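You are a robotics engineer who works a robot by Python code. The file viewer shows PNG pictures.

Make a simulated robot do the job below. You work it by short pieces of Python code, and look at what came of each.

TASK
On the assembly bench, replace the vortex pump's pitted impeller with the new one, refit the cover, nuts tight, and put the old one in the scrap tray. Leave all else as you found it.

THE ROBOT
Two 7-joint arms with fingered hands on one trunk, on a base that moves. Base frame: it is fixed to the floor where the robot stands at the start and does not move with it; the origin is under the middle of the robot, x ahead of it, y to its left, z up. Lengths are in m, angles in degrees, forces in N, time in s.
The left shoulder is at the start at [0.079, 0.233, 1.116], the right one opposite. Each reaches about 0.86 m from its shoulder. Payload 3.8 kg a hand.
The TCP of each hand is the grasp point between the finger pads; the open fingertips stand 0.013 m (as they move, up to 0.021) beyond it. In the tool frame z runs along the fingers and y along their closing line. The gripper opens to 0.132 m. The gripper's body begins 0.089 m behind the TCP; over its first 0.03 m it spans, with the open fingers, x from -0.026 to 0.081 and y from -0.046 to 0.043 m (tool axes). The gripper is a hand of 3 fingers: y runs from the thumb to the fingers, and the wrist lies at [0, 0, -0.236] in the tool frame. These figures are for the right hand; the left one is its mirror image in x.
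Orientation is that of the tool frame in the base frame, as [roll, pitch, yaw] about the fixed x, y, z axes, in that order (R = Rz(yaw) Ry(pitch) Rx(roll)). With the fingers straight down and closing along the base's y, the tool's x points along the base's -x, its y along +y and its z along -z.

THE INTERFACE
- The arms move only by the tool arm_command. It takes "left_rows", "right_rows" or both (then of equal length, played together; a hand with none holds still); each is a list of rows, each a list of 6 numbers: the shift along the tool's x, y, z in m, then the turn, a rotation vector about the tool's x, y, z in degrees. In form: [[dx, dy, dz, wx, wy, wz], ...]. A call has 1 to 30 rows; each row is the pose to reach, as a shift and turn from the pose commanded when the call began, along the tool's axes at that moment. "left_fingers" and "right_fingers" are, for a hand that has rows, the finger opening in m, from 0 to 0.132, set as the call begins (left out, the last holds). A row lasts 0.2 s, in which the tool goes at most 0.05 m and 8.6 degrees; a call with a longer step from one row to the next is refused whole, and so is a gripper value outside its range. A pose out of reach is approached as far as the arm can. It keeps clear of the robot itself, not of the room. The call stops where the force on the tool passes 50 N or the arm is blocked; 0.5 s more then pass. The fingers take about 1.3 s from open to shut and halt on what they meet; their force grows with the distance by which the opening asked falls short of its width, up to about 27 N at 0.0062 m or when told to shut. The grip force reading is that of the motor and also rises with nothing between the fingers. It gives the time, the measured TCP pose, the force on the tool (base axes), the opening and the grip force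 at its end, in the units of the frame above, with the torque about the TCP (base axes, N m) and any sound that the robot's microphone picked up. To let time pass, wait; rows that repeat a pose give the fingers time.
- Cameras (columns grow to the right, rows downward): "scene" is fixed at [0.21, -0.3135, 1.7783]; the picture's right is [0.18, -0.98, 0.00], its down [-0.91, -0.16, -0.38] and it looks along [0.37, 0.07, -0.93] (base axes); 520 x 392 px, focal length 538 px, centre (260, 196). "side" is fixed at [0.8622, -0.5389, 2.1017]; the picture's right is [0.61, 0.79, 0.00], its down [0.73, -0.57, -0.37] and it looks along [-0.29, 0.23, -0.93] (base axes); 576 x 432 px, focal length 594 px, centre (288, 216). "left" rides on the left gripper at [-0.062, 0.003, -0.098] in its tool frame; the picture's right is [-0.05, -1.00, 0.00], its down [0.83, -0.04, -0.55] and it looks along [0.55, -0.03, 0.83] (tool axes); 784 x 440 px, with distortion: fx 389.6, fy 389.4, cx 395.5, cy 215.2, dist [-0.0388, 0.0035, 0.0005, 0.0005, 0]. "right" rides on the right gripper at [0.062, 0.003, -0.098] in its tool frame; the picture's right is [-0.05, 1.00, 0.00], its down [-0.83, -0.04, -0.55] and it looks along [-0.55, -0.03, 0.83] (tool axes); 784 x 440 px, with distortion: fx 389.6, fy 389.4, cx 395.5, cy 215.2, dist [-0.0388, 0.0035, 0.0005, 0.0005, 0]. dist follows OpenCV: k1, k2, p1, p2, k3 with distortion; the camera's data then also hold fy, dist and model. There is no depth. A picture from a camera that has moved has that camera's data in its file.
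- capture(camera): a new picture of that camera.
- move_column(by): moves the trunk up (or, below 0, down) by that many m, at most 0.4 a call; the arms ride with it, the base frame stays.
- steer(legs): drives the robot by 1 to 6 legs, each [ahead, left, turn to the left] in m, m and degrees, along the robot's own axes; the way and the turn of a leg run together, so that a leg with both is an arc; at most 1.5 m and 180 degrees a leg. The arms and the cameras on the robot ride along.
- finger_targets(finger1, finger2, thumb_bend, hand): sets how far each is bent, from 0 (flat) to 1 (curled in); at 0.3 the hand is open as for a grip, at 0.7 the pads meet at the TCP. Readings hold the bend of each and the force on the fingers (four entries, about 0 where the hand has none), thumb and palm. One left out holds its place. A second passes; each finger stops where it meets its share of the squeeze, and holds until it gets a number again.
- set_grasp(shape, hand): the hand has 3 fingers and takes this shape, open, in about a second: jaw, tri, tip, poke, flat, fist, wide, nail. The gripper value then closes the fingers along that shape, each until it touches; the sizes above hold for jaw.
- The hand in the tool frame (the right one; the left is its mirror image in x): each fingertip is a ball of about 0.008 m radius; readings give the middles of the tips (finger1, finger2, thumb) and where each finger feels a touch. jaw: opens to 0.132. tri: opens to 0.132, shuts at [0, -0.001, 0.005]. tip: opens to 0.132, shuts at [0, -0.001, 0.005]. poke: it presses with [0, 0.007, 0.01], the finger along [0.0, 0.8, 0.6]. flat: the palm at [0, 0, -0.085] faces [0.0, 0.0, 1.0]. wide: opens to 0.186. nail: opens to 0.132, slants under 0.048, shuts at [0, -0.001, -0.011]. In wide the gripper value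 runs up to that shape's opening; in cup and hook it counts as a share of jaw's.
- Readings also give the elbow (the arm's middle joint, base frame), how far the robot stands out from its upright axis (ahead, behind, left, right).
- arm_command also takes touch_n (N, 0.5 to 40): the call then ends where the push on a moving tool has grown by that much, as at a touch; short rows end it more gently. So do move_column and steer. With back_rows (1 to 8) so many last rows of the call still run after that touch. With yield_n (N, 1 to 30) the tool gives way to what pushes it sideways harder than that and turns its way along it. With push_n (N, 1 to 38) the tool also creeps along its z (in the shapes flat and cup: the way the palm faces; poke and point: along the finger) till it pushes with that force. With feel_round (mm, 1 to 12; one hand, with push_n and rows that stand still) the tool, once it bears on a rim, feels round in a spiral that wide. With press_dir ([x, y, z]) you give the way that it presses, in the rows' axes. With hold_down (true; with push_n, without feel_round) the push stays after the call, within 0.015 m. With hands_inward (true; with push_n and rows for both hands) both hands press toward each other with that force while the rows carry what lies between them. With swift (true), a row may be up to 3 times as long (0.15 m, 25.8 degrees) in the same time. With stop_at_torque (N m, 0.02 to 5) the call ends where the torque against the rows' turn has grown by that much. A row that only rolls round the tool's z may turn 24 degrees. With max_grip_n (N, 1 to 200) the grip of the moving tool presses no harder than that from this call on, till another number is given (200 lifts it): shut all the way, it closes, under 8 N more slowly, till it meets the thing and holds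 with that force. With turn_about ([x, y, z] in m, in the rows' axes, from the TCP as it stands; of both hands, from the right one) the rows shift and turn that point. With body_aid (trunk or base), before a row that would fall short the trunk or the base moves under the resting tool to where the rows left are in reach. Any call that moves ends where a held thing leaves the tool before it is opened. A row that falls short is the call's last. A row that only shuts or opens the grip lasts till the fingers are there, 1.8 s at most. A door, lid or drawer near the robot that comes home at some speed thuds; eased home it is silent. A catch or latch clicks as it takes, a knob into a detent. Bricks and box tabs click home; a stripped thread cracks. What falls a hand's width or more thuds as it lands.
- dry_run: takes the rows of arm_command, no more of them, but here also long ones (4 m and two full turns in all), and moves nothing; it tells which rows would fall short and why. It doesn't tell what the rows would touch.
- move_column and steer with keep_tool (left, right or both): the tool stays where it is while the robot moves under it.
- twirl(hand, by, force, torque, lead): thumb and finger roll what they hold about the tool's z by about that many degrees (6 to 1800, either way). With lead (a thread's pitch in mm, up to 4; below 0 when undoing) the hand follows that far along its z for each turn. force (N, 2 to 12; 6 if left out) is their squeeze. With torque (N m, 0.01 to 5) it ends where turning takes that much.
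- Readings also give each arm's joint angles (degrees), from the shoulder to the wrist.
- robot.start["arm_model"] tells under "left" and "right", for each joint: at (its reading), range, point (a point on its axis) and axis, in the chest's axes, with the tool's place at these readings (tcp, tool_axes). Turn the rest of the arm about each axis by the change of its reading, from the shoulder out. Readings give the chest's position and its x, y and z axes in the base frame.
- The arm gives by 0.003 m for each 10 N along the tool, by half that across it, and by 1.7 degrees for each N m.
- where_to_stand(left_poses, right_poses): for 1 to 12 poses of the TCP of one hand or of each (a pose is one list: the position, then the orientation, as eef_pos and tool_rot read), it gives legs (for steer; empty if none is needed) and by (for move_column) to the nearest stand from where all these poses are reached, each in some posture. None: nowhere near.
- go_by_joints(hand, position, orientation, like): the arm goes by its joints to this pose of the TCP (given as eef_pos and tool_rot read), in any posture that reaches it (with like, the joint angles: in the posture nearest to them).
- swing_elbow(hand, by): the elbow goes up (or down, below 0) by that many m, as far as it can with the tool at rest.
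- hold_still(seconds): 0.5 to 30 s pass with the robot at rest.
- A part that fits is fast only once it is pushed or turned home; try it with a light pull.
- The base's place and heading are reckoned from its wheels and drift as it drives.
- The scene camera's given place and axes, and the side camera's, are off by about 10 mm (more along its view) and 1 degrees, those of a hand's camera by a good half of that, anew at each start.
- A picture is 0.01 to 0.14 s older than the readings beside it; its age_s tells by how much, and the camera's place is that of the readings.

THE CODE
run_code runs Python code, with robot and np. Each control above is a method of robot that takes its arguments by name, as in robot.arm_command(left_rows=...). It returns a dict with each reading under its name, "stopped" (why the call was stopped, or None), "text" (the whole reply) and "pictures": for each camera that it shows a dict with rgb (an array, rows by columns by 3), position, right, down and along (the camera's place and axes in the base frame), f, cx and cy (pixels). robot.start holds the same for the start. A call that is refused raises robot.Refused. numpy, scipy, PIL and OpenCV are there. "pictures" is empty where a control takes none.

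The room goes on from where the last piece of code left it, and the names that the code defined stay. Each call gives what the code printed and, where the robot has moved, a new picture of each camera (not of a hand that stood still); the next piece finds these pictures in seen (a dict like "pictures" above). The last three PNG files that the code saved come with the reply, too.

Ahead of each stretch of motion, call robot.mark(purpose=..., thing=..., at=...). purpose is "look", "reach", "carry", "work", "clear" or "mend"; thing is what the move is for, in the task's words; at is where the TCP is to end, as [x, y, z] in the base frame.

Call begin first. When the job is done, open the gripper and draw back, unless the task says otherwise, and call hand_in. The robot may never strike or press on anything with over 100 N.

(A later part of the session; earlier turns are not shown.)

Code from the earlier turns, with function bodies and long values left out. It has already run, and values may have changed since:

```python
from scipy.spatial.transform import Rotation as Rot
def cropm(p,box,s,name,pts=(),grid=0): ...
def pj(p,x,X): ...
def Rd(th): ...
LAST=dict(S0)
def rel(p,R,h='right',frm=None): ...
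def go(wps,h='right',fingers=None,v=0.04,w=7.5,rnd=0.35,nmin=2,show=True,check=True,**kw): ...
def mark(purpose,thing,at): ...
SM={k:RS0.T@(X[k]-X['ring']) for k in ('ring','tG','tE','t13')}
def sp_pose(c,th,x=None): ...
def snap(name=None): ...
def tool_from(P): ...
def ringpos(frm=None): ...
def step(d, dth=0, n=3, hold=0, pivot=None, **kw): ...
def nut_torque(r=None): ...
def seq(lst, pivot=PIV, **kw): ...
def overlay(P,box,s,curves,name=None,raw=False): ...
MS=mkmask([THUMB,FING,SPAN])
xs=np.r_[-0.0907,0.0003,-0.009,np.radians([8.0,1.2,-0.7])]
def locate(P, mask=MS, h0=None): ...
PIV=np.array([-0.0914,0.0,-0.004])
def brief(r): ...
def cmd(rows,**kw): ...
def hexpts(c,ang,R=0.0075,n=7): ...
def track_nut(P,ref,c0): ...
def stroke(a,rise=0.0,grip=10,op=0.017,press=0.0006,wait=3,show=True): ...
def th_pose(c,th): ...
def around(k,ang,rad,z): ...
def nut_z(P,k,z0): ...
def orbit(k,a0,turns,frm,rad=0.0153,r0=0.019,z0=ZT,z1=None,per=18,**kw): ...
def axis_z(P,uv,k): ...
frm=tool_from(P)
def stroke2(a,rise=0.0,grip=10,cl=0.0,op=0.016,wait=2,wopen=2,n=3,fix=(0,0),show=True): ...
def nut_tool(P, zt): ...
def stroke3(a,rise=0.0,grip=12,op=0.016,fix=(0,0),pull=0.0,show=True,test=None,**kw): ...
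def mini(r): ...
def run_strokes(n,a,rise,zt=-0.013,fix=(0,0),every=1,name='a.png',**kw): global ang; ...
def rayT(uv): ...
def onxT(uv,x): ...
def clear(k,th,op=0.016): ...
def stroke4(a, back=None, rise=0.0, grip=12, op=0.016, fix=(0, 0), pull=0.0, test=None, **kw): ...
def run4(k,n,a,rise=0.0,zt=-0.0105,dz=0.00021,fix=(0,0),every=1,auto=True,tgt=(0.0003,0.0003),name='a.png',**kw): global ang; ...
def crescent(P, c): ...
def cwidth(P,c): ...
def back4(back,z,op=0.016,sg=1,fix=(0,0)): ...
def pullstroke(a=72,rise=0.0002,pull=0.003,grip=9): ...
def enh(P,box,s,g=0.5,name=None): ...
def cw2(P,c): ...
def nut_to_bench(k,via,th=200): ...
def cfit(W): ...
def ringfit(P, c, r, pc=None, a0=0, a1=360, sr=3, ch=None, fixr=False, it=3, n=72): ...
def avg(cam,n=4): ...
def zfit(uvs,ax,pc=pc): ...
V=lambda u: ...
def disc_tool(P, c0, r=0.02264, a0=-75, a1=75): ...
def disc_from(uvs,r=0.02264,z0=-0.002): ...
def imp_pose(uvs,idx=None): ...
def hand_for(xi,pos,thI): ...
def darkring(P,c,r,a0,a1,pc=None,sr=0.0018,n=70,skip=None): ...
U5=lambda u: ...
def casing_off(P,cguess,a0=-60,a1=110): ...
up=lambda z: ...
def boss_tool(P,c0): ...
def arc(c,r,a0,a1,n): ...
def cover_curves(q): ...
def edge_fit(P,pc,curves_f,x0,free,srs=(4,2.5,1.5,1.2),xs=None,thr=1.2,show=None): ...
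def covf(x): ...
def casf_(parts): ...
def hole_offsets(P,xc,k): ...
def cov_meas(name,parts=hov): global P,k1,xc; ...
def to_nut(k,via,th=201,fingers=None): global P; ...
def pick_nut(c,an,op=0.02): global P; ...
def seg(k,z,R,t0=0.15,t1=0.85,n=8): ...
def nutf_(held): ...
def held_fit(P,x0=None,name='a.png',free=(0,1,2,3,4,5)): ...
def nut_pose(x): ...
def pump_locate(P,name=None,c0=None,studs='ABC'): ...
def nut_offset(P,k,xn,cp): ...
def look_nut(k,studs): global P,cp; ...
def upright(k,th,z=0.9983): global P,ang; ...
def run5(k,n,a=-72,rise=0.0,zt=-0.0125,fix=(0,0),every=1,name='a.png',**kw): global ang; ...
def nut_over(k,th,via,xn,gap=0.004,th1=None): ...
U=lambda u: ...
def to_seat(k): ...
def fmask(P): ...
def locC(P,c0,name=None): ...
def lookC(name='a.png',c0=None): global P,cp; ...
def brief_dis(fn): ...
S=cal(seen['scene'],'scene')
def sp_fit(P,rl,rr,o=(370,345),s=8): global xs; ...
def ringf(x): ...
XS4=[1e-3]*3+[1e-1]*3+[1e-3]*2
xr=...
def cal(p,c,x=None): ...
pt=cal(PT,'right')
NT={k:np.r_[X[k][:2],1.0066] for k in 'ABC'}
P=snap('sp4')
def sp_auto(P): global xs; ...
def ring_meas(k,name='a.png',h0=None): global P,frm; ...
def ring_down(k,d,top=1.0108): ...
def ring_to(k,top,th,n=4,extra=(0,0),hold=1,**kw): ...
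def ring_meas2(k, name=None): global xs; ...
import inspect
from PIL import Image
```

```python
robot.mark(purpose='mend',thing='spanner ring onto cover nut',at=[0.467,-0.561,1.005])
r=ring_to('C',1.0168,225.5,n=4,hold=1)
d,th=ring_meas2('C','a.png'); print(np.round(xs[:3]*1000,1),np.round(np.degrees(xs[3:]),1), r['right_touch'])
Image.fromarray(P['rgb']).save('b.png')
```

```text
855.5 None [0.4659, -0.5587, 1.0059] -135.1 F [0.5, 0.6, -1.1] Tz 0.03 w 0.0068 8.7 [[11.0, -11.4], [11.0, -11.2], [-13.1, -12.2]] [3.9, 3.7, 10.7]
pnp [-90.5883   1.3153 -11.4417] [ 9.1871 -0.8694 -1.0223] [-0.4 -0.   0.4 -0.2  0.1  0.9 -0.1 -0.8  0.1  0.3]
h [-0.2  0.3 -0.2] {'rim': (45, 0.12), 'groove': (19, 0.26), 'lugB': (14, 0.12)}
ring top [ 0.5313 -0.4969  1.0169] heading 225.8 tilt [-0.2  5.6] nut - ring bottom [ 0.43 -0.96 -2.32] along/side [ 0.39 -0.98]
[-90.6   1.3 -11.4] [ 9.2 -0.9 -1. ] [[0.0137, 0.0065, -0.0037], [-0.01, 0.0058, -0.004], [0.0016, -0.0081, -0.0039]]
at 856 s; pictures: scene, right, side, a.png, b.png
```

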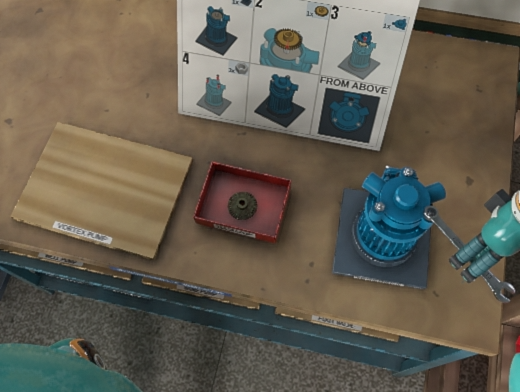

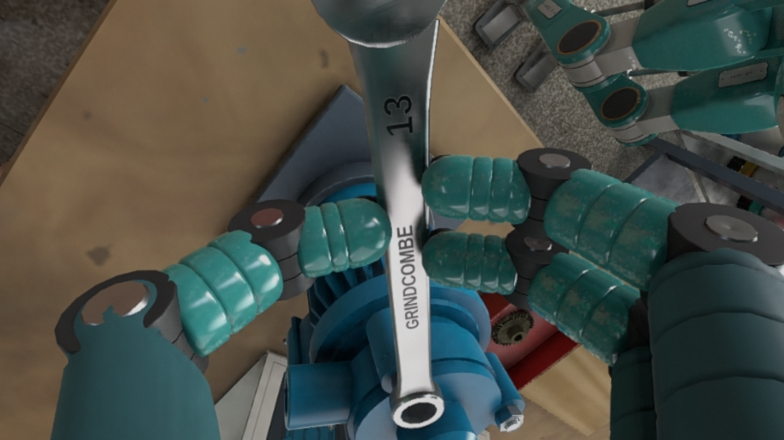

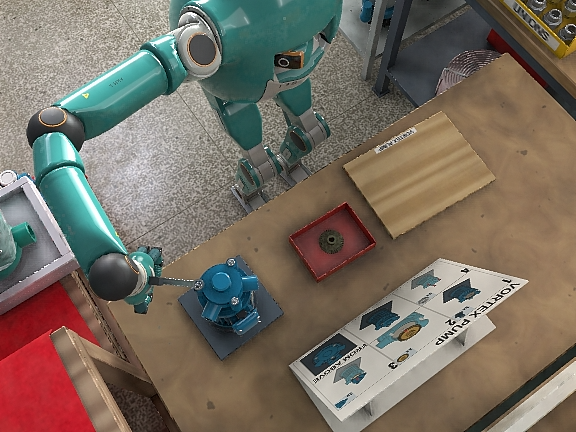

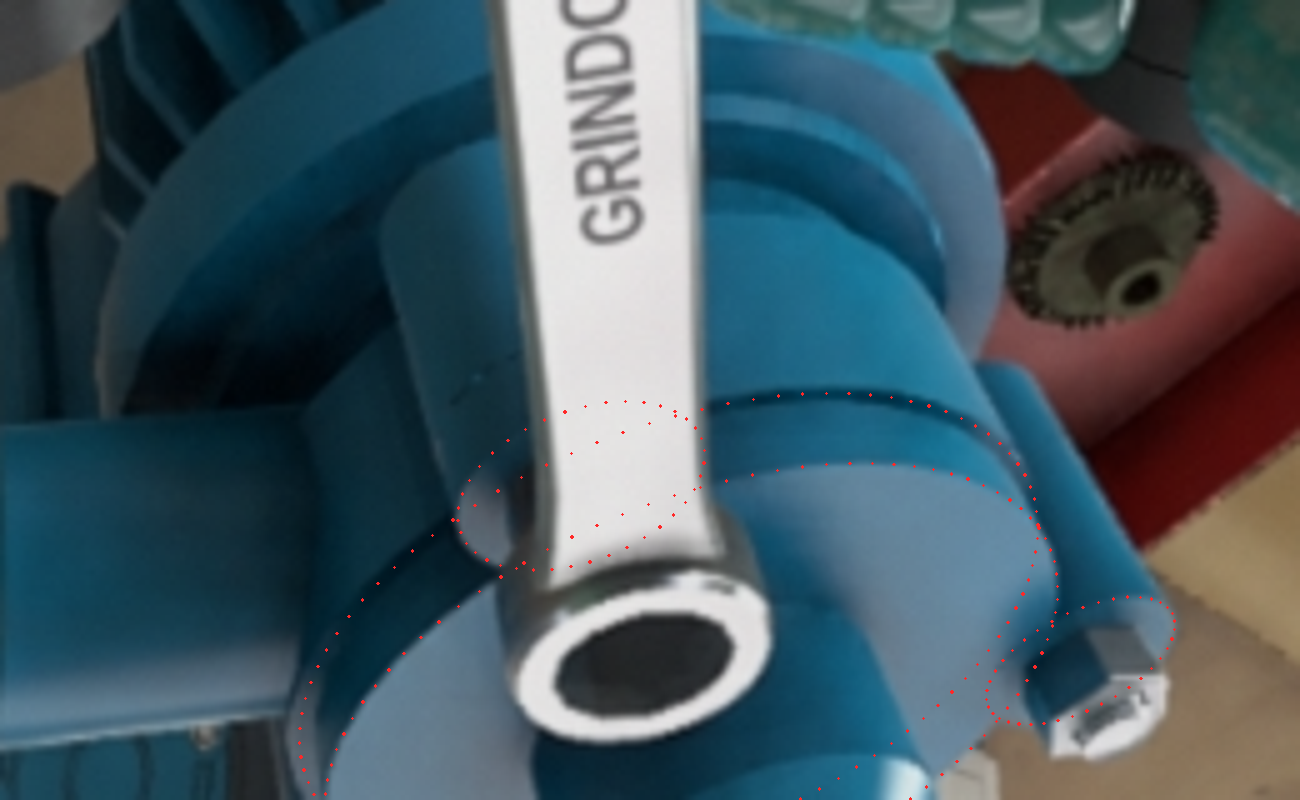

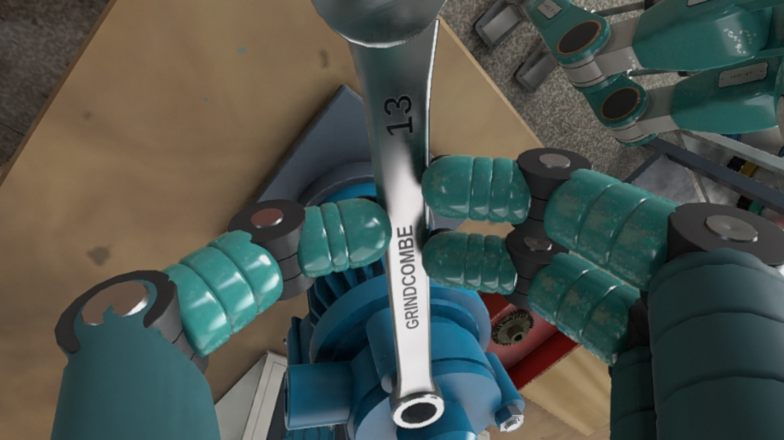

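```python
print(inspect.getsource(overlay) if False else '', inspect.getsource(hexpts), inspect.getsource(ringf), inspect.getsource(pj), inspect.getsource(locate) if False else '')
Q=avg('right',8)
box=(370,360,470,440); s=12
im=enh(Q,box,s,0.55,'a.png')
print(type(im))
from PIL import ImageDraw
im=Image.open('a.png').convert('RGB'); dr=ImageDraw.Draw(im)
pc=dict(pt)
p_,R_=frm
def totool(Xb): return (np.atleast_2d(Xb)-p_)@R_
def dots(Xt,col):
    for u,v in pj(pt,np.zeros(6),Xt):
        x=(u-box[0])*s; y=(v-box[1])*s; dr.ellipse([x-1.5,y-1.5,x+1.5,y+1.5],fill=col)
for z,col in((1.0066,'red'),(1.0001,'orange')):
    dots(totool(hexpts(np.r_[NT['C'][:2],z],45.5,0.0075)),col)
Rs=Rot.from_rotvec(xs[3:]).as_matrix(); a=np.radians(np.arange(0,360,6))
for dz,rr,col in((0,0.0074,'lime'),(0,0.0102,'lime'),(0.010,0.0102,'yellow')):
    dots(xs[:3]+np.c_[rr*np.cos(a),rr*np.sin(a),dz+0*a]@Rs.T,col)
im.save('b.png')
```

```text
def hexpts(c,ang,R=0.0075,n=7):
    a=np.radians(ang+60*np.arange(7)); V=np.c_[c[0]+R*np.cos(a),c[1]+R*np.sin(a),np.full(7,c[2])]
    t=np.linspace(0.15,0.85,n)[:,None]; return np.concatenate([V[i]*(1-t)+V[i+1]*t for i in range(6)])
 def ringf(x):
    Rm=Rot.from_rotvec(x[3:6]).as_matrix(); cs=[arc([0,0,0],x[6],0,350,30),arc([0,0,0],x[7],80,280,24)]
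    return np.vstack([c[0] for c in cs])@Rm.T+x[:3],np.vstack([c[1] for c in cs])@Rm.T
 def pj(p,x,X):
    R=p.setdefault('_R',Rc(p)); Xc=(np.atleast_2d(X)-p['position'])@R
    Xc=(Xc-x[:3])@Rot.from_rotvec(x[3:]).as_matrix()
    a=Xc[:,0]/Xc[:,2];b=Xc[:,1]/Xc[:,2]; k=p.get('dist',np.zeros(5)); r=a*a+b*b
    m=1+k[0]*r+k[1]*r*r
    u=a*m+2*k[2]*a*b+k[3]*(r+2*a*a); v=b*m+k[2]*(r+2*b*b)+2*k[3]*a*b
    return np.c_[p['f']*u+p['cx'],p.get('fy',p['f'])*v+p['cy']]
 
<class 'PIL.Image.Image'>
at 856 s; pictures: a.png, b.png
```

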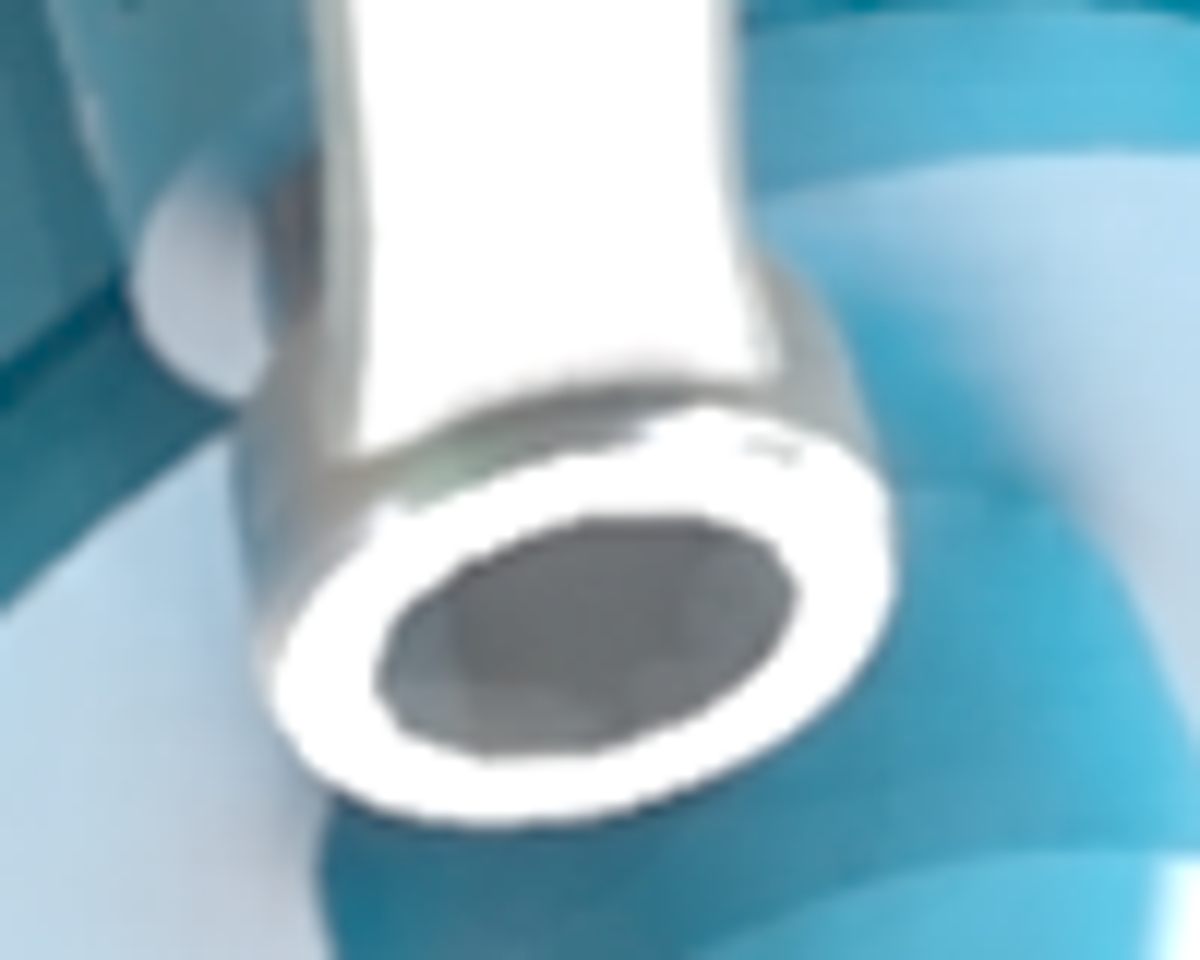

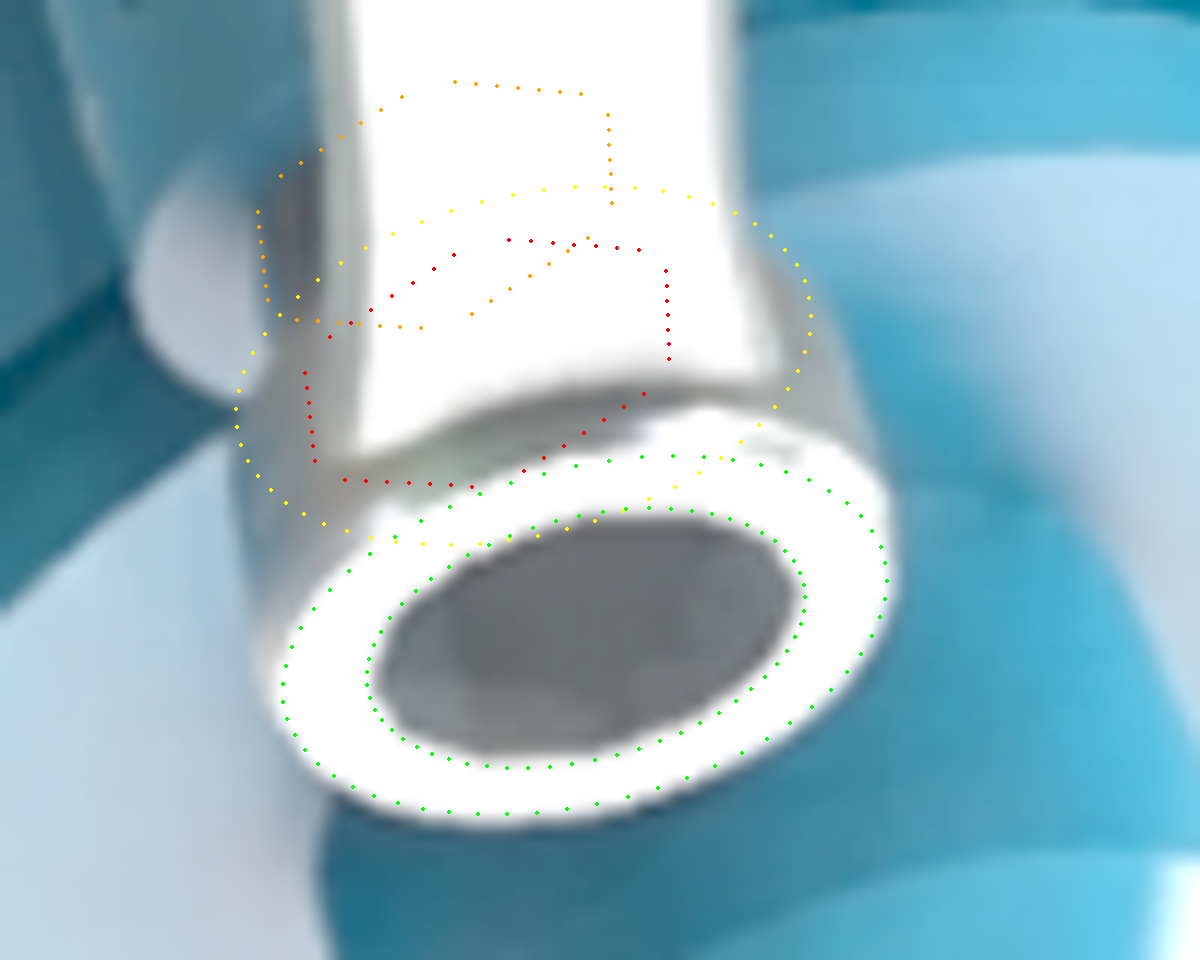

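```python
def ring_rep(k):
    c,th,ax=ringpos(frm); b=c+ax*0.010; d=NT[k]-b
    print('  bottom(10mm) off along/side/z',np.round((Rd(th).T@d)*1000,2),'xs',np.round(xs[:3]*1000,1),np.round(np.degrees(xs[3:]),1)); return d
r=ring_to('C',1.0174,225.5,n=3,hold=1)
d,th=ring_meas2('C',None); d=ring_rep('C'); print(r['right_touch'])
im=enh(P,(350,340,490,440),8,0.7,'a.png')
```

```text
856.8 None [0.4652, -0.5594, 1.0066] -135.5 F [0.4, 0.7, 0.0] Tz -0.02 w 0.0068 7.7 [[11.0, -11.4], [11.0, -11.2], [-13.1, -12.2]] [4.0, 3.3, 10.3]
pnp [-90.6053   1.4101 -11.0477] [ 8.4148 -0.6594 -1.1625] [-0.5  0.   0.4 -0.2  0.2  0.8 -0.1 -0.8  0.   0.3]
h [-0.1 -0.4 -1. ] {'rim': (42, 0.14), 'groove': (19, 0.26), 'lugB': (12, 0.07)}
ring top [ 0.5304 -0.4975  1.0163] heading 225.5 tilt [0.4 0.5] nut - ring bottom [ 0.94  0.18 -1.66] along/side [-0.78 -0.54]
  bottom(10mm) off along/side/z [-0.8  -0.56 -0.34] xs [-90.6   1.4 -11. ] [ 8.4 -0.7 -1.2]
[[0.0136, 0.0061, -0.0036], [-0.0114, 0.0061, -0.0036], [0.0016, -0.0082, -0.0057]]
at 857 s; pictures: scene, right, side, a.png
```

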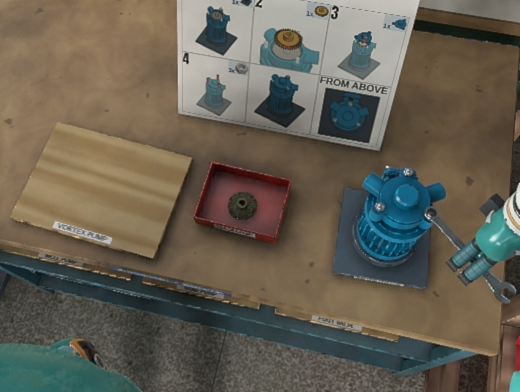

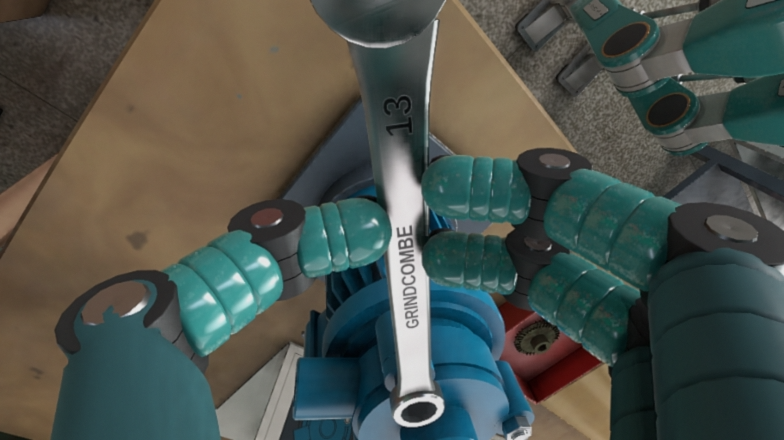

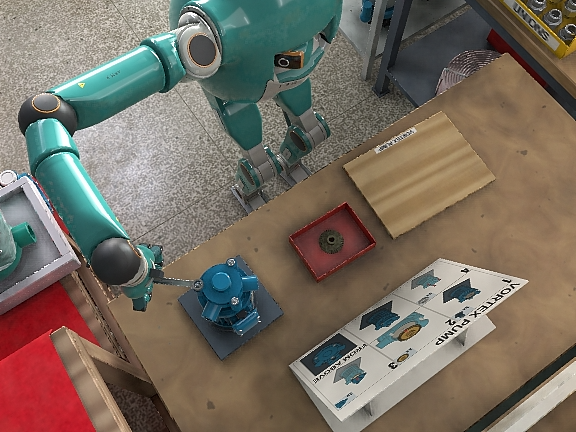

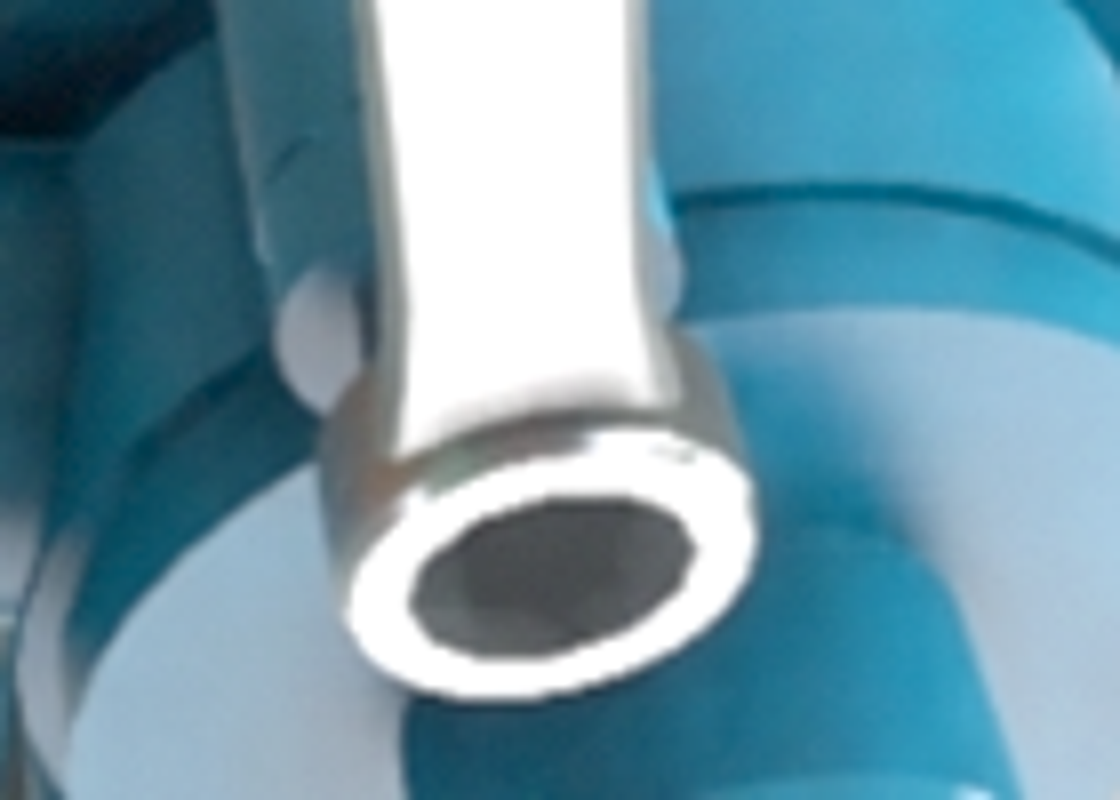

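```python
print('kin',ringpos(), LAST['right_tool_rot'])
_snap=snap
for i in range(3):
    d,th=ring_meas('C',None); ring_rep('C')
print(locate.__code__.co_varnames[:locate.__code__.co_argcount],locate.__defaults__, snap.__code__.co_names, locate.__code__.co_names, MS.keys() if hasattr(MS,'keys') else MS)
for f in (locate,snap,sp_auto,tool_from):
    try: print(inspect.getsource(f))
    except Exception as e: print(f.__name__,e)
```

```text
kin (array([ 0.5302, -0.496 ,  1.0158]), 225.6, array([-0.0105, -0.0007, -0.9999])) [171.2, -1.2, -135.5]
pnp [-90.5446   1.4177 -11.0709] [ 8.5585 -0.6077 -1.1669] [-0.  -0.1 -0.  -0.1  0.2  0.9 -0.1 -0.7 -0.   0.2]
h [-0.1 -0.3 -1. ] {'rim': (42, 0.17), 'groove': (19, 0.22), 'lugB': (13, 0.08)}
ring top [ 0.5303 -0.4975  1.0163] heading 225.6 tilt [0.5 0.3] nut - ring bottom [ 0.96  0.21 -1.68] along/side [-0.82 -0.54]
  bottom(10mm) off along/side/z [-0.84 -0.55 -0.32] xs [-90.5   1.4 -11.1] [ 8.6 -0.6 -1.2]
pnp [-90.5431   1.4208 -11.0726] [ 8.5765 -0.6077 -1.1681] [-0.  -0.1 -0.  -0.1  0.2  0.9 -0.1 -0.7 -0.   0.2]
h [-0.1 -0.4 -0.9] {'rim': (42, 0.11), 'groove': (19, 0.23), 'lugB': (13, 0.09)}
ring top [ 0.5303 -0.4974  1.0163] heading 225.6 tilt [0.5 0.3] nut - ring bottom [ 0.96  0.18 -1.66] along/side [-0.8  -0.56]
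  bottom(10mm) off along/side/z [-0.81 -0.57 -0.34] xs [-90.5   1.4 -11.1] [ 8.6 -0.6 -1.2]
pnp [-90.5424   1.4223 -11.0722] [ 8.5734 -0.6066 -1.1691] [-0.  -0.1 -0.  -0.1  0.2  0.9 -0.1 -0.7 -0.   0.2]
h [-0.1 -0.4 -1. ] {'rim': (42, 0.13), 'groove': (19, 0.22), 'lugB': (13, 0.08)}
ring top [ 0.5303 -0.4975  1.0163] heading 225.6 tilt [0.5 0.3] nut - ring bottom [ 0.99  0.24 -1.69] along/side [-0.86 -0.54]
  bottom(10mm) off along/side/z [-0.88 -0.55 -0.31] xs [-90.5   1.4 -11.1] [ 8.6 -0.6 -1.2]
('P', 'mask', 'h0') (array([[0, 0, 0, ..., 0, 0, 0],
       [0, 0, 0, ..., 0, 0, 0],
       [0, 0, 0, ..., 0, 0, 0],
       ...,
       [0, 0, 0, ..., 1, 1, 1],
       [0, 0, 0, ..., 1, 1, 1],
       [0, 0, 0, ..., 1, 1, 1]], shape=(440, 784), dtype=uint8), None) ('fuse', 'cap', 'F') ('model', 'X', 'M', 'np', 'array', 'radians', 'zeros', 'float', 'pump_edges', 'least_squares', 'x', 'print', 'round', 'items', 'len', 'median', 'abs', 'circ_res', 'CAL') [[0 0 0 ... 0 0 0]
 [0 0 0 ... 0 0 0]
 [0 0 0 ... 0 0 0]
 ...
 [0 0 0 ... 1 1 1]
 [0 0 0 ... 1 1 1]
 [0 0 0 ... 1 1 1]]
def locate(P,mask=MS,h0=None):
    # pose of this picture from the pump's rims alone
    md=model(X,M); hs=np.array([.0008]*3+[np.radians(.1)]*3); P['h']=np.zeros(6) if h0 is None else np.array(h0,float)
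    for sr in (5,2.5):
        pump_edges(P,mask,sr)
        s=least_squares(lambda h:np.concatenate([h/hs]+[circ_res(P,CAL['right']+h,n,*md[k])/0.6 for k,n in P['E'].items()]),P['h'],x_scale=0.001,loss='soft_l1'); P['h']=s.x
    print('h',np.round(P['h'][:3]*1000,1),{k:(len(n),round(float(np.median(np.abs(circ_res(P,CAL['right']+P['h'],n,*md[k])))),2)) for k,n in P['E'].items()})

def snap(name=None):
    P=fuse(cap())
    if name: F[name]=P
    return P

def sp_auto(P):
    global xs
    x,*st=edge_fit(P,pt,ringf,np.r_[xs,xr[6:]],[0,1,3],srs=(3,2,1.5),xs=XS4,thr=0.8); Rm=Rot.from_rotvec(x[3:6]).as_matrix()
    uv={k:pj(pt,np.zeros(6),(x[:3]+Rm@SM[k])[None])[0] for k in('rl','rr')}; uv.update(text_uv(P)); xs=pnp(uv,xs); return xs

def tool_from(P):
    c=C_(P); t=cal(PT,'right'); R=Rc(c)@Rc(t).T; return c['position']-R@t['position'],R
at 857 s; pictures: none, as the robot has not moved
```

```python
d=ring_rep('C'); e=d[:2]*1.0
PIV=xs[:3]+Rot.from_rotvec(xs[3:]).as_matrix()@np.array([0,0,0.008])
r=seq([([*e,0],0),([*e,-0.0005],0),([*e,-0.0015],0),([*e,-0.0025],0),([*e,-0.0025],0)],pivot=PIV,touch_n=2.5)
d,th=ring_meas2('C',None); d=ring_rep('C'); print(r['right_touch'])
im=enh(P,(350,340,490,440),8,0.7,'a.png')
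```

```text
bottom(10mm) off along/side/z [-0.88 -0.55 -0.31] xs [-90.5   1.4 -11.1] [ 8.6 -0.6 -1.2]
t 858.0 stop None | eef_pos=[0.4653, -0.5583, 1.0051] tool_rot=[171.1, -1.1, -135.5] wrist_force=[-0.2, -0.3, -0.6] ft_torque=[0.04, -0.07, 0.0] grip_width=0.0068 grasp_force=7.9
    right joints allow a turn about the tool's z of: [120.0, -210.0]
pnp [-90.3063   1.8195 -13.4545] [ 9.1641 -2.1048 -1.2998] [ 0.4 -0.2 -0.5 -0.   0.2  1.3 -0.2 -1.   0.   0.2]
h [-1.2 -0.1 -0.4] {'rim': (39, 0.1), 'groove': (18, 0.25), 'lugB': (11, 0.14)}
ring top [ 0.5315 -0.4972  1.0164] heading 225.6 tilt [-1.1 -0.2] nut - ring bottom [-0.42 -0.15 -1.78] along/side [0.4 0.2]
  bottom(10mm) off along/side/z [ 0.44  0.21 -0.22] xs [-90.3   1.8 -13.5] [ 9.2 -2.1 -1.3]
[[0.0155, 0.006, -0.0041], [-0.012, 0.0057, -0.0039], [0.0021, -0.0079, -0.0055]]
at 858 s; pictures: scene, side, a.png
```

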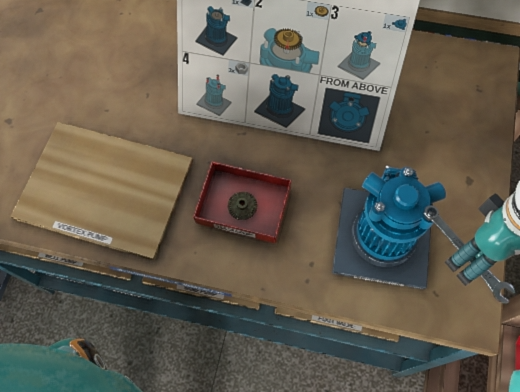

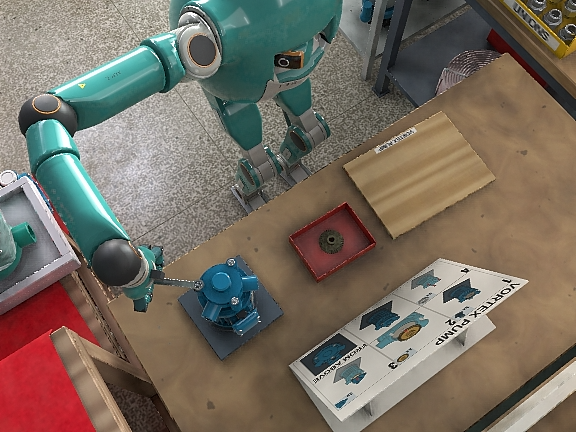

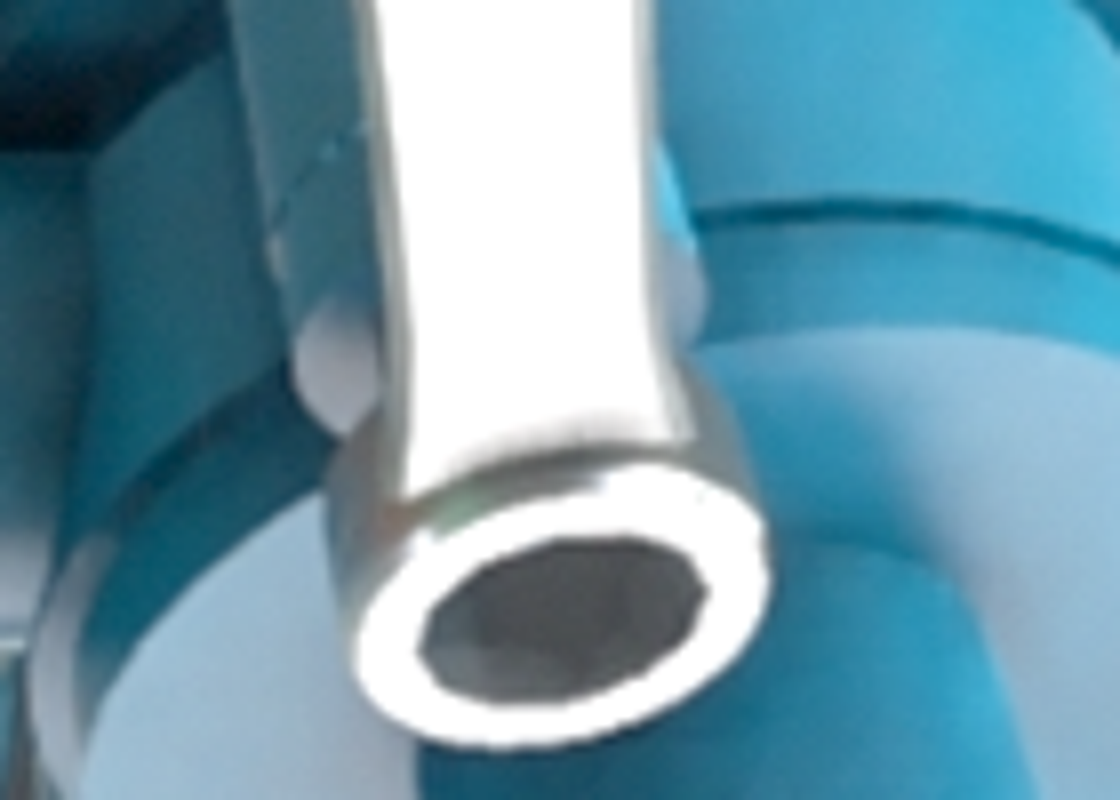

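```python
e=d[:2]*0.8
PIV=xs[:3]+Rot.from_rotvec(xs[3:]).as_matrix()@np.array([0,0,0.010])
r=seq([([*e,0],1.5),([*e,-0.0003],3.5),([*e,-0.0005],5),([*e,-0.0007],3),([*e,-0.0009],0),([*e,-0.0011],-3),([*e,-0.0013],-5),([*e,-0.0015],-3),([*e,-0.0018],0),([*e,-0.002],0)],pivot=PIV,touch_n=2.5)
d,th=ring_meas2('C',None); d=ring_rep('C'); print(r['right_touch'])
im=enh(P,(350,340,490,440),8,0.7,'a.png')
```

```text
t 860.3 stop None | eef_pos=[0.4661, -0.56, 1.0019] tool_rot=[170.6, -1.2, -135.6] wrist_force=[-0.4, 0.0, -0.2] ft_torque=[0.0, -0.03, 0.03] grip_width=0.0048 grasp_force=8.1
    right joints allow a turn about the tool's z of: [120.0, -210.0]
weak t13 0.4
pnp [-84.6046   1.469   -9.5941] [ 5.4723  6.6996 -1.5793] [-1.4  1.1  3.   0.9 -0.7 -9.9 -6.6  7.   4.1 -1.5]
h [ 0.1 -0.1 -0.3] {'rim': (37, 0.17), 'groove': (18, 0.19), 'lugB': (13, 0.18)}
ring top [ 0.5266 -0.5017  1.0101] heading 226.8 tilt [7.7 4. ] nut - ring bottom [5.73 4.8  4.37] along/side [-7.42 -0.89]
  bottom(10mm) off along/side/z [-7.69 -1.03 -6.35] xs [-84.6   1.5  -9.6] [ 5.5  6.7 -1.6]
[None, [-0.0067, 0.0072, -0.003], [0.0021, -0.0071, -0.0055]]
at 860 s; pictures: scene, side, a.png
```

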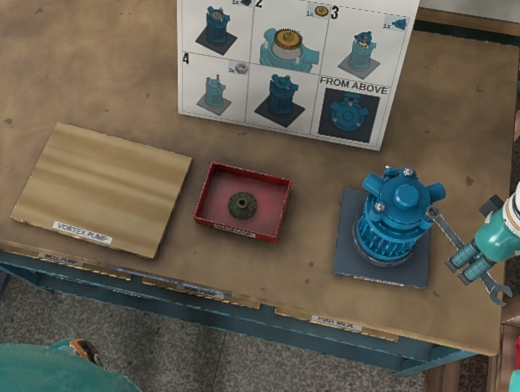

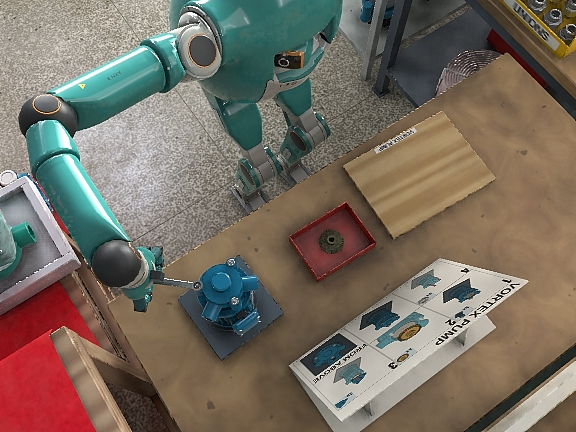

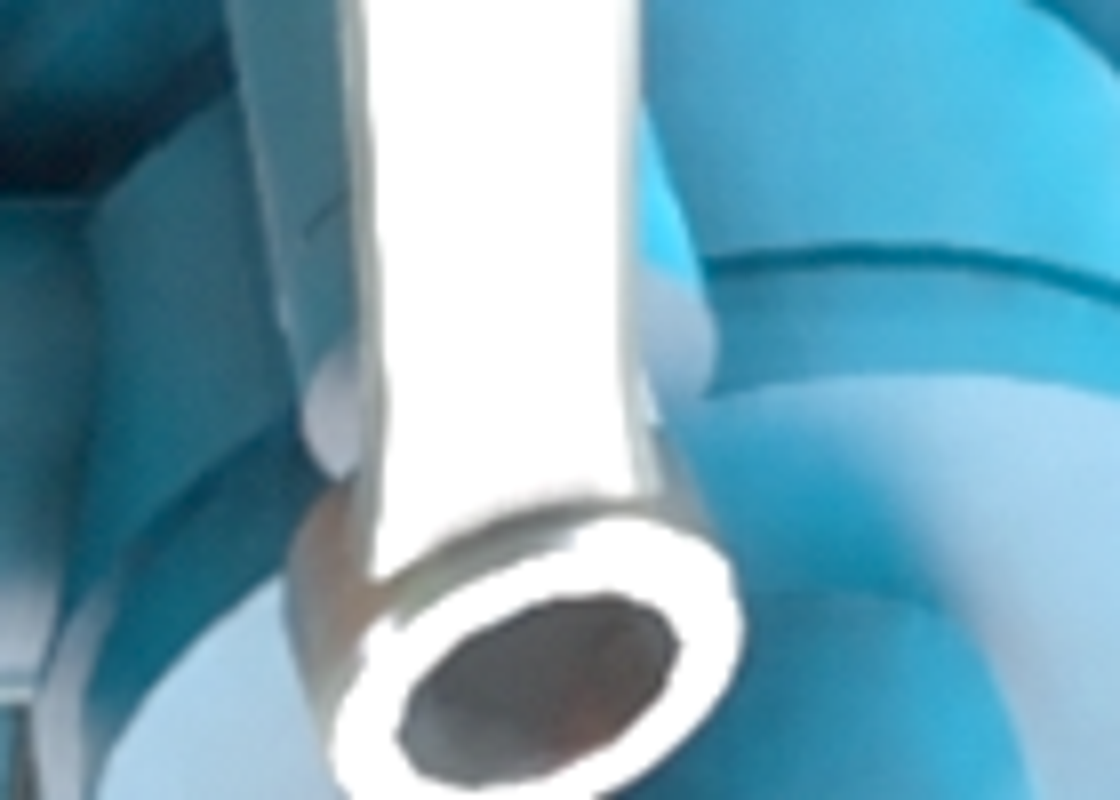

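```python
Image.fromarray(P['rgb']).resize((1568,880),Image.LANCZOS).save('a.png')
enh(P,(350,340,490,440),8,0.9,'b.png')
print(LAST['text'][LAST['text'].find('right_eef_pos'):][:900])
print(SM)
```

```text
right_eef_pos: [0.4661, -0.56, 1.0019]
right_tool_rot: [170.6, -1.2, -135.6]
right_wrist_force: [-0.4, 0.0, -0.2]
right_ft_torque: [0.0, -0.03, 0.03]
right_grip_width: 0.0048
right_grasp_force: 8.1
right_shape: nail
right_bend: [0.76, 0.73, 0.88]
right_finger forces: [0.0, 4.8, 0.0, 0.0, 6.4, 0.1]
right_fingertips: [[0.0121, 0.0075, -0.0129], [-0.0117, 0.0113, -0.0104], [0.0003, -0.0131, -0.0122]]
right_touch: [-, [-0.0067, 0.0072, -0.003], [0.0021, -0.0071, -0.0055]]
right_joint angles: [69.4, 112.9, -47.2, 84.2, -64.9, 99.5, 43.3]
right_elbow: [0.198, -0.5393, 1.2146]
right joints allow a turn about the tool's z of: [120.0, -210.0]
trunk travel left (down, up): [-0.41, 0.071]
robot x, y, heading: [0.0852, 0.0022, -0.0]
stands out: [0.452, 0.28, 0.616, 0.638]
chest position: [0.1154, -0.0002, 1.1099]
chest axes: [[0.9227, 0.0019, -0.3856], [-0.0021, 1.0, 0.0], [0.3856, 0.0008, 0.9227]]
{'ring': array([0., 0., 0.]), 'tG': array([ 0.0476, -0.0001,  0.0023]), 'tE': array([ 0.0891, -0.0003,  0.0024]), 't13': array([0.1201, 0.    , 0.0024]), 'rl': array([ 0.0001, -0.0073, -0.    ]), 'rr': array([-0.0002,  0.0073,  0.    ])}
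at 860 s; pictures: a.png, b.png
```

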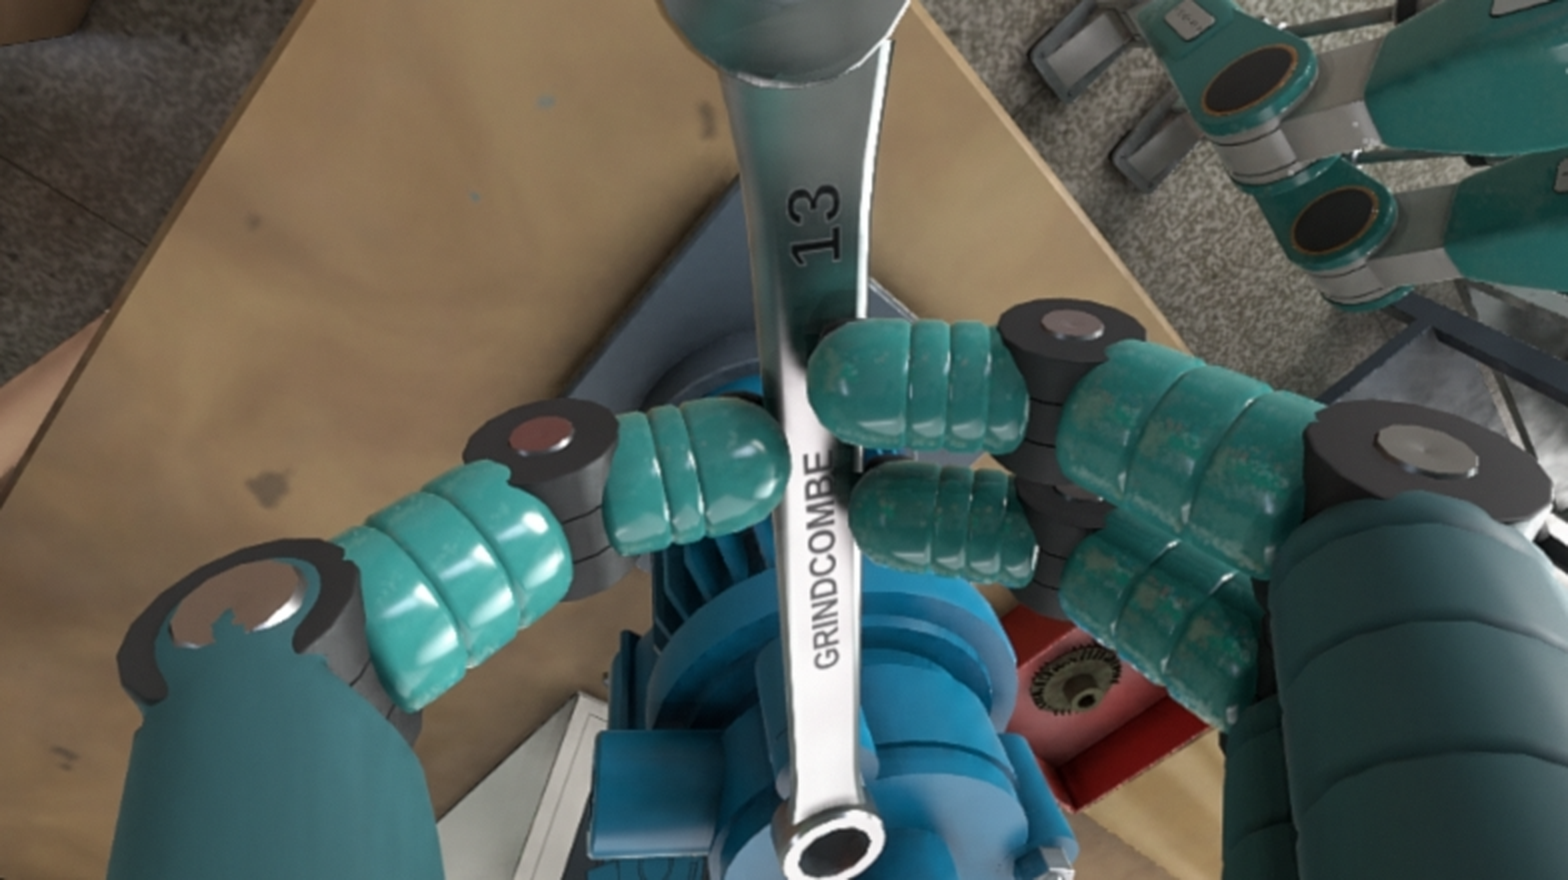

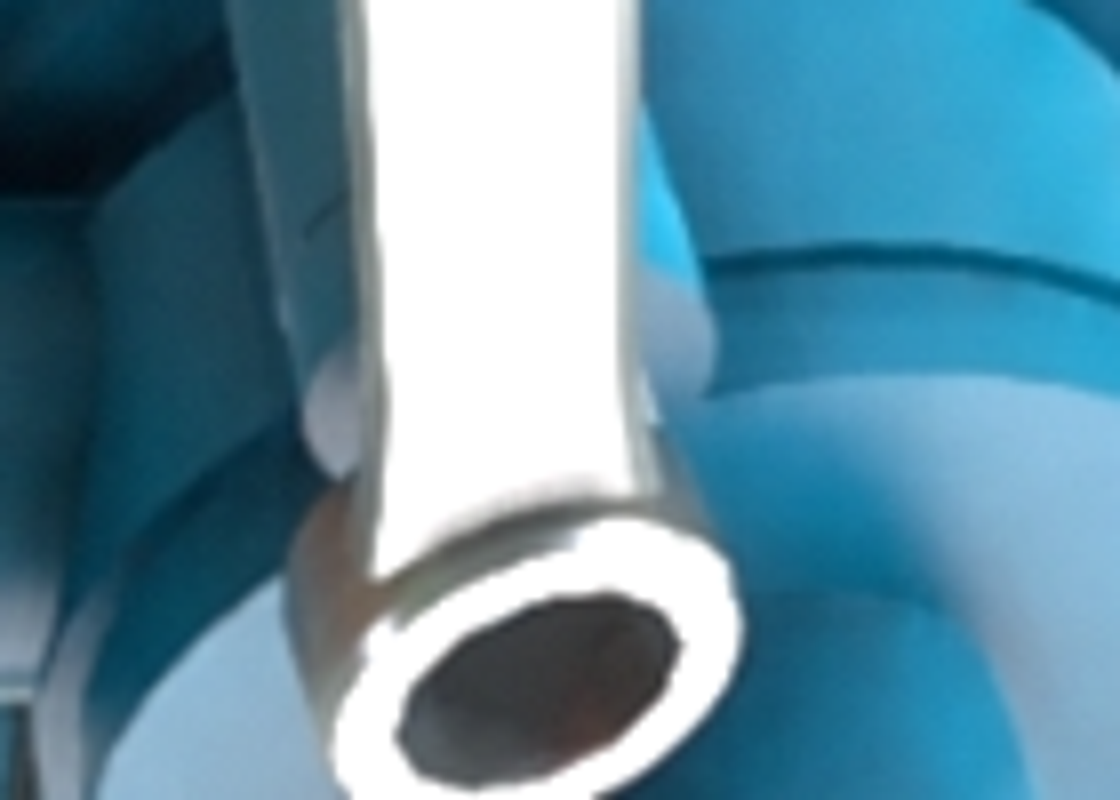

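```python
Sc=avg('scene',3); Sd=avg('side',3)
cropm(Sc,(300,120,520,380),4,'a.png'); cropm(Sd,(60,220,330,432),4,'b.png')
```

```text
at 860 s; pictures: a.png, b.png
```

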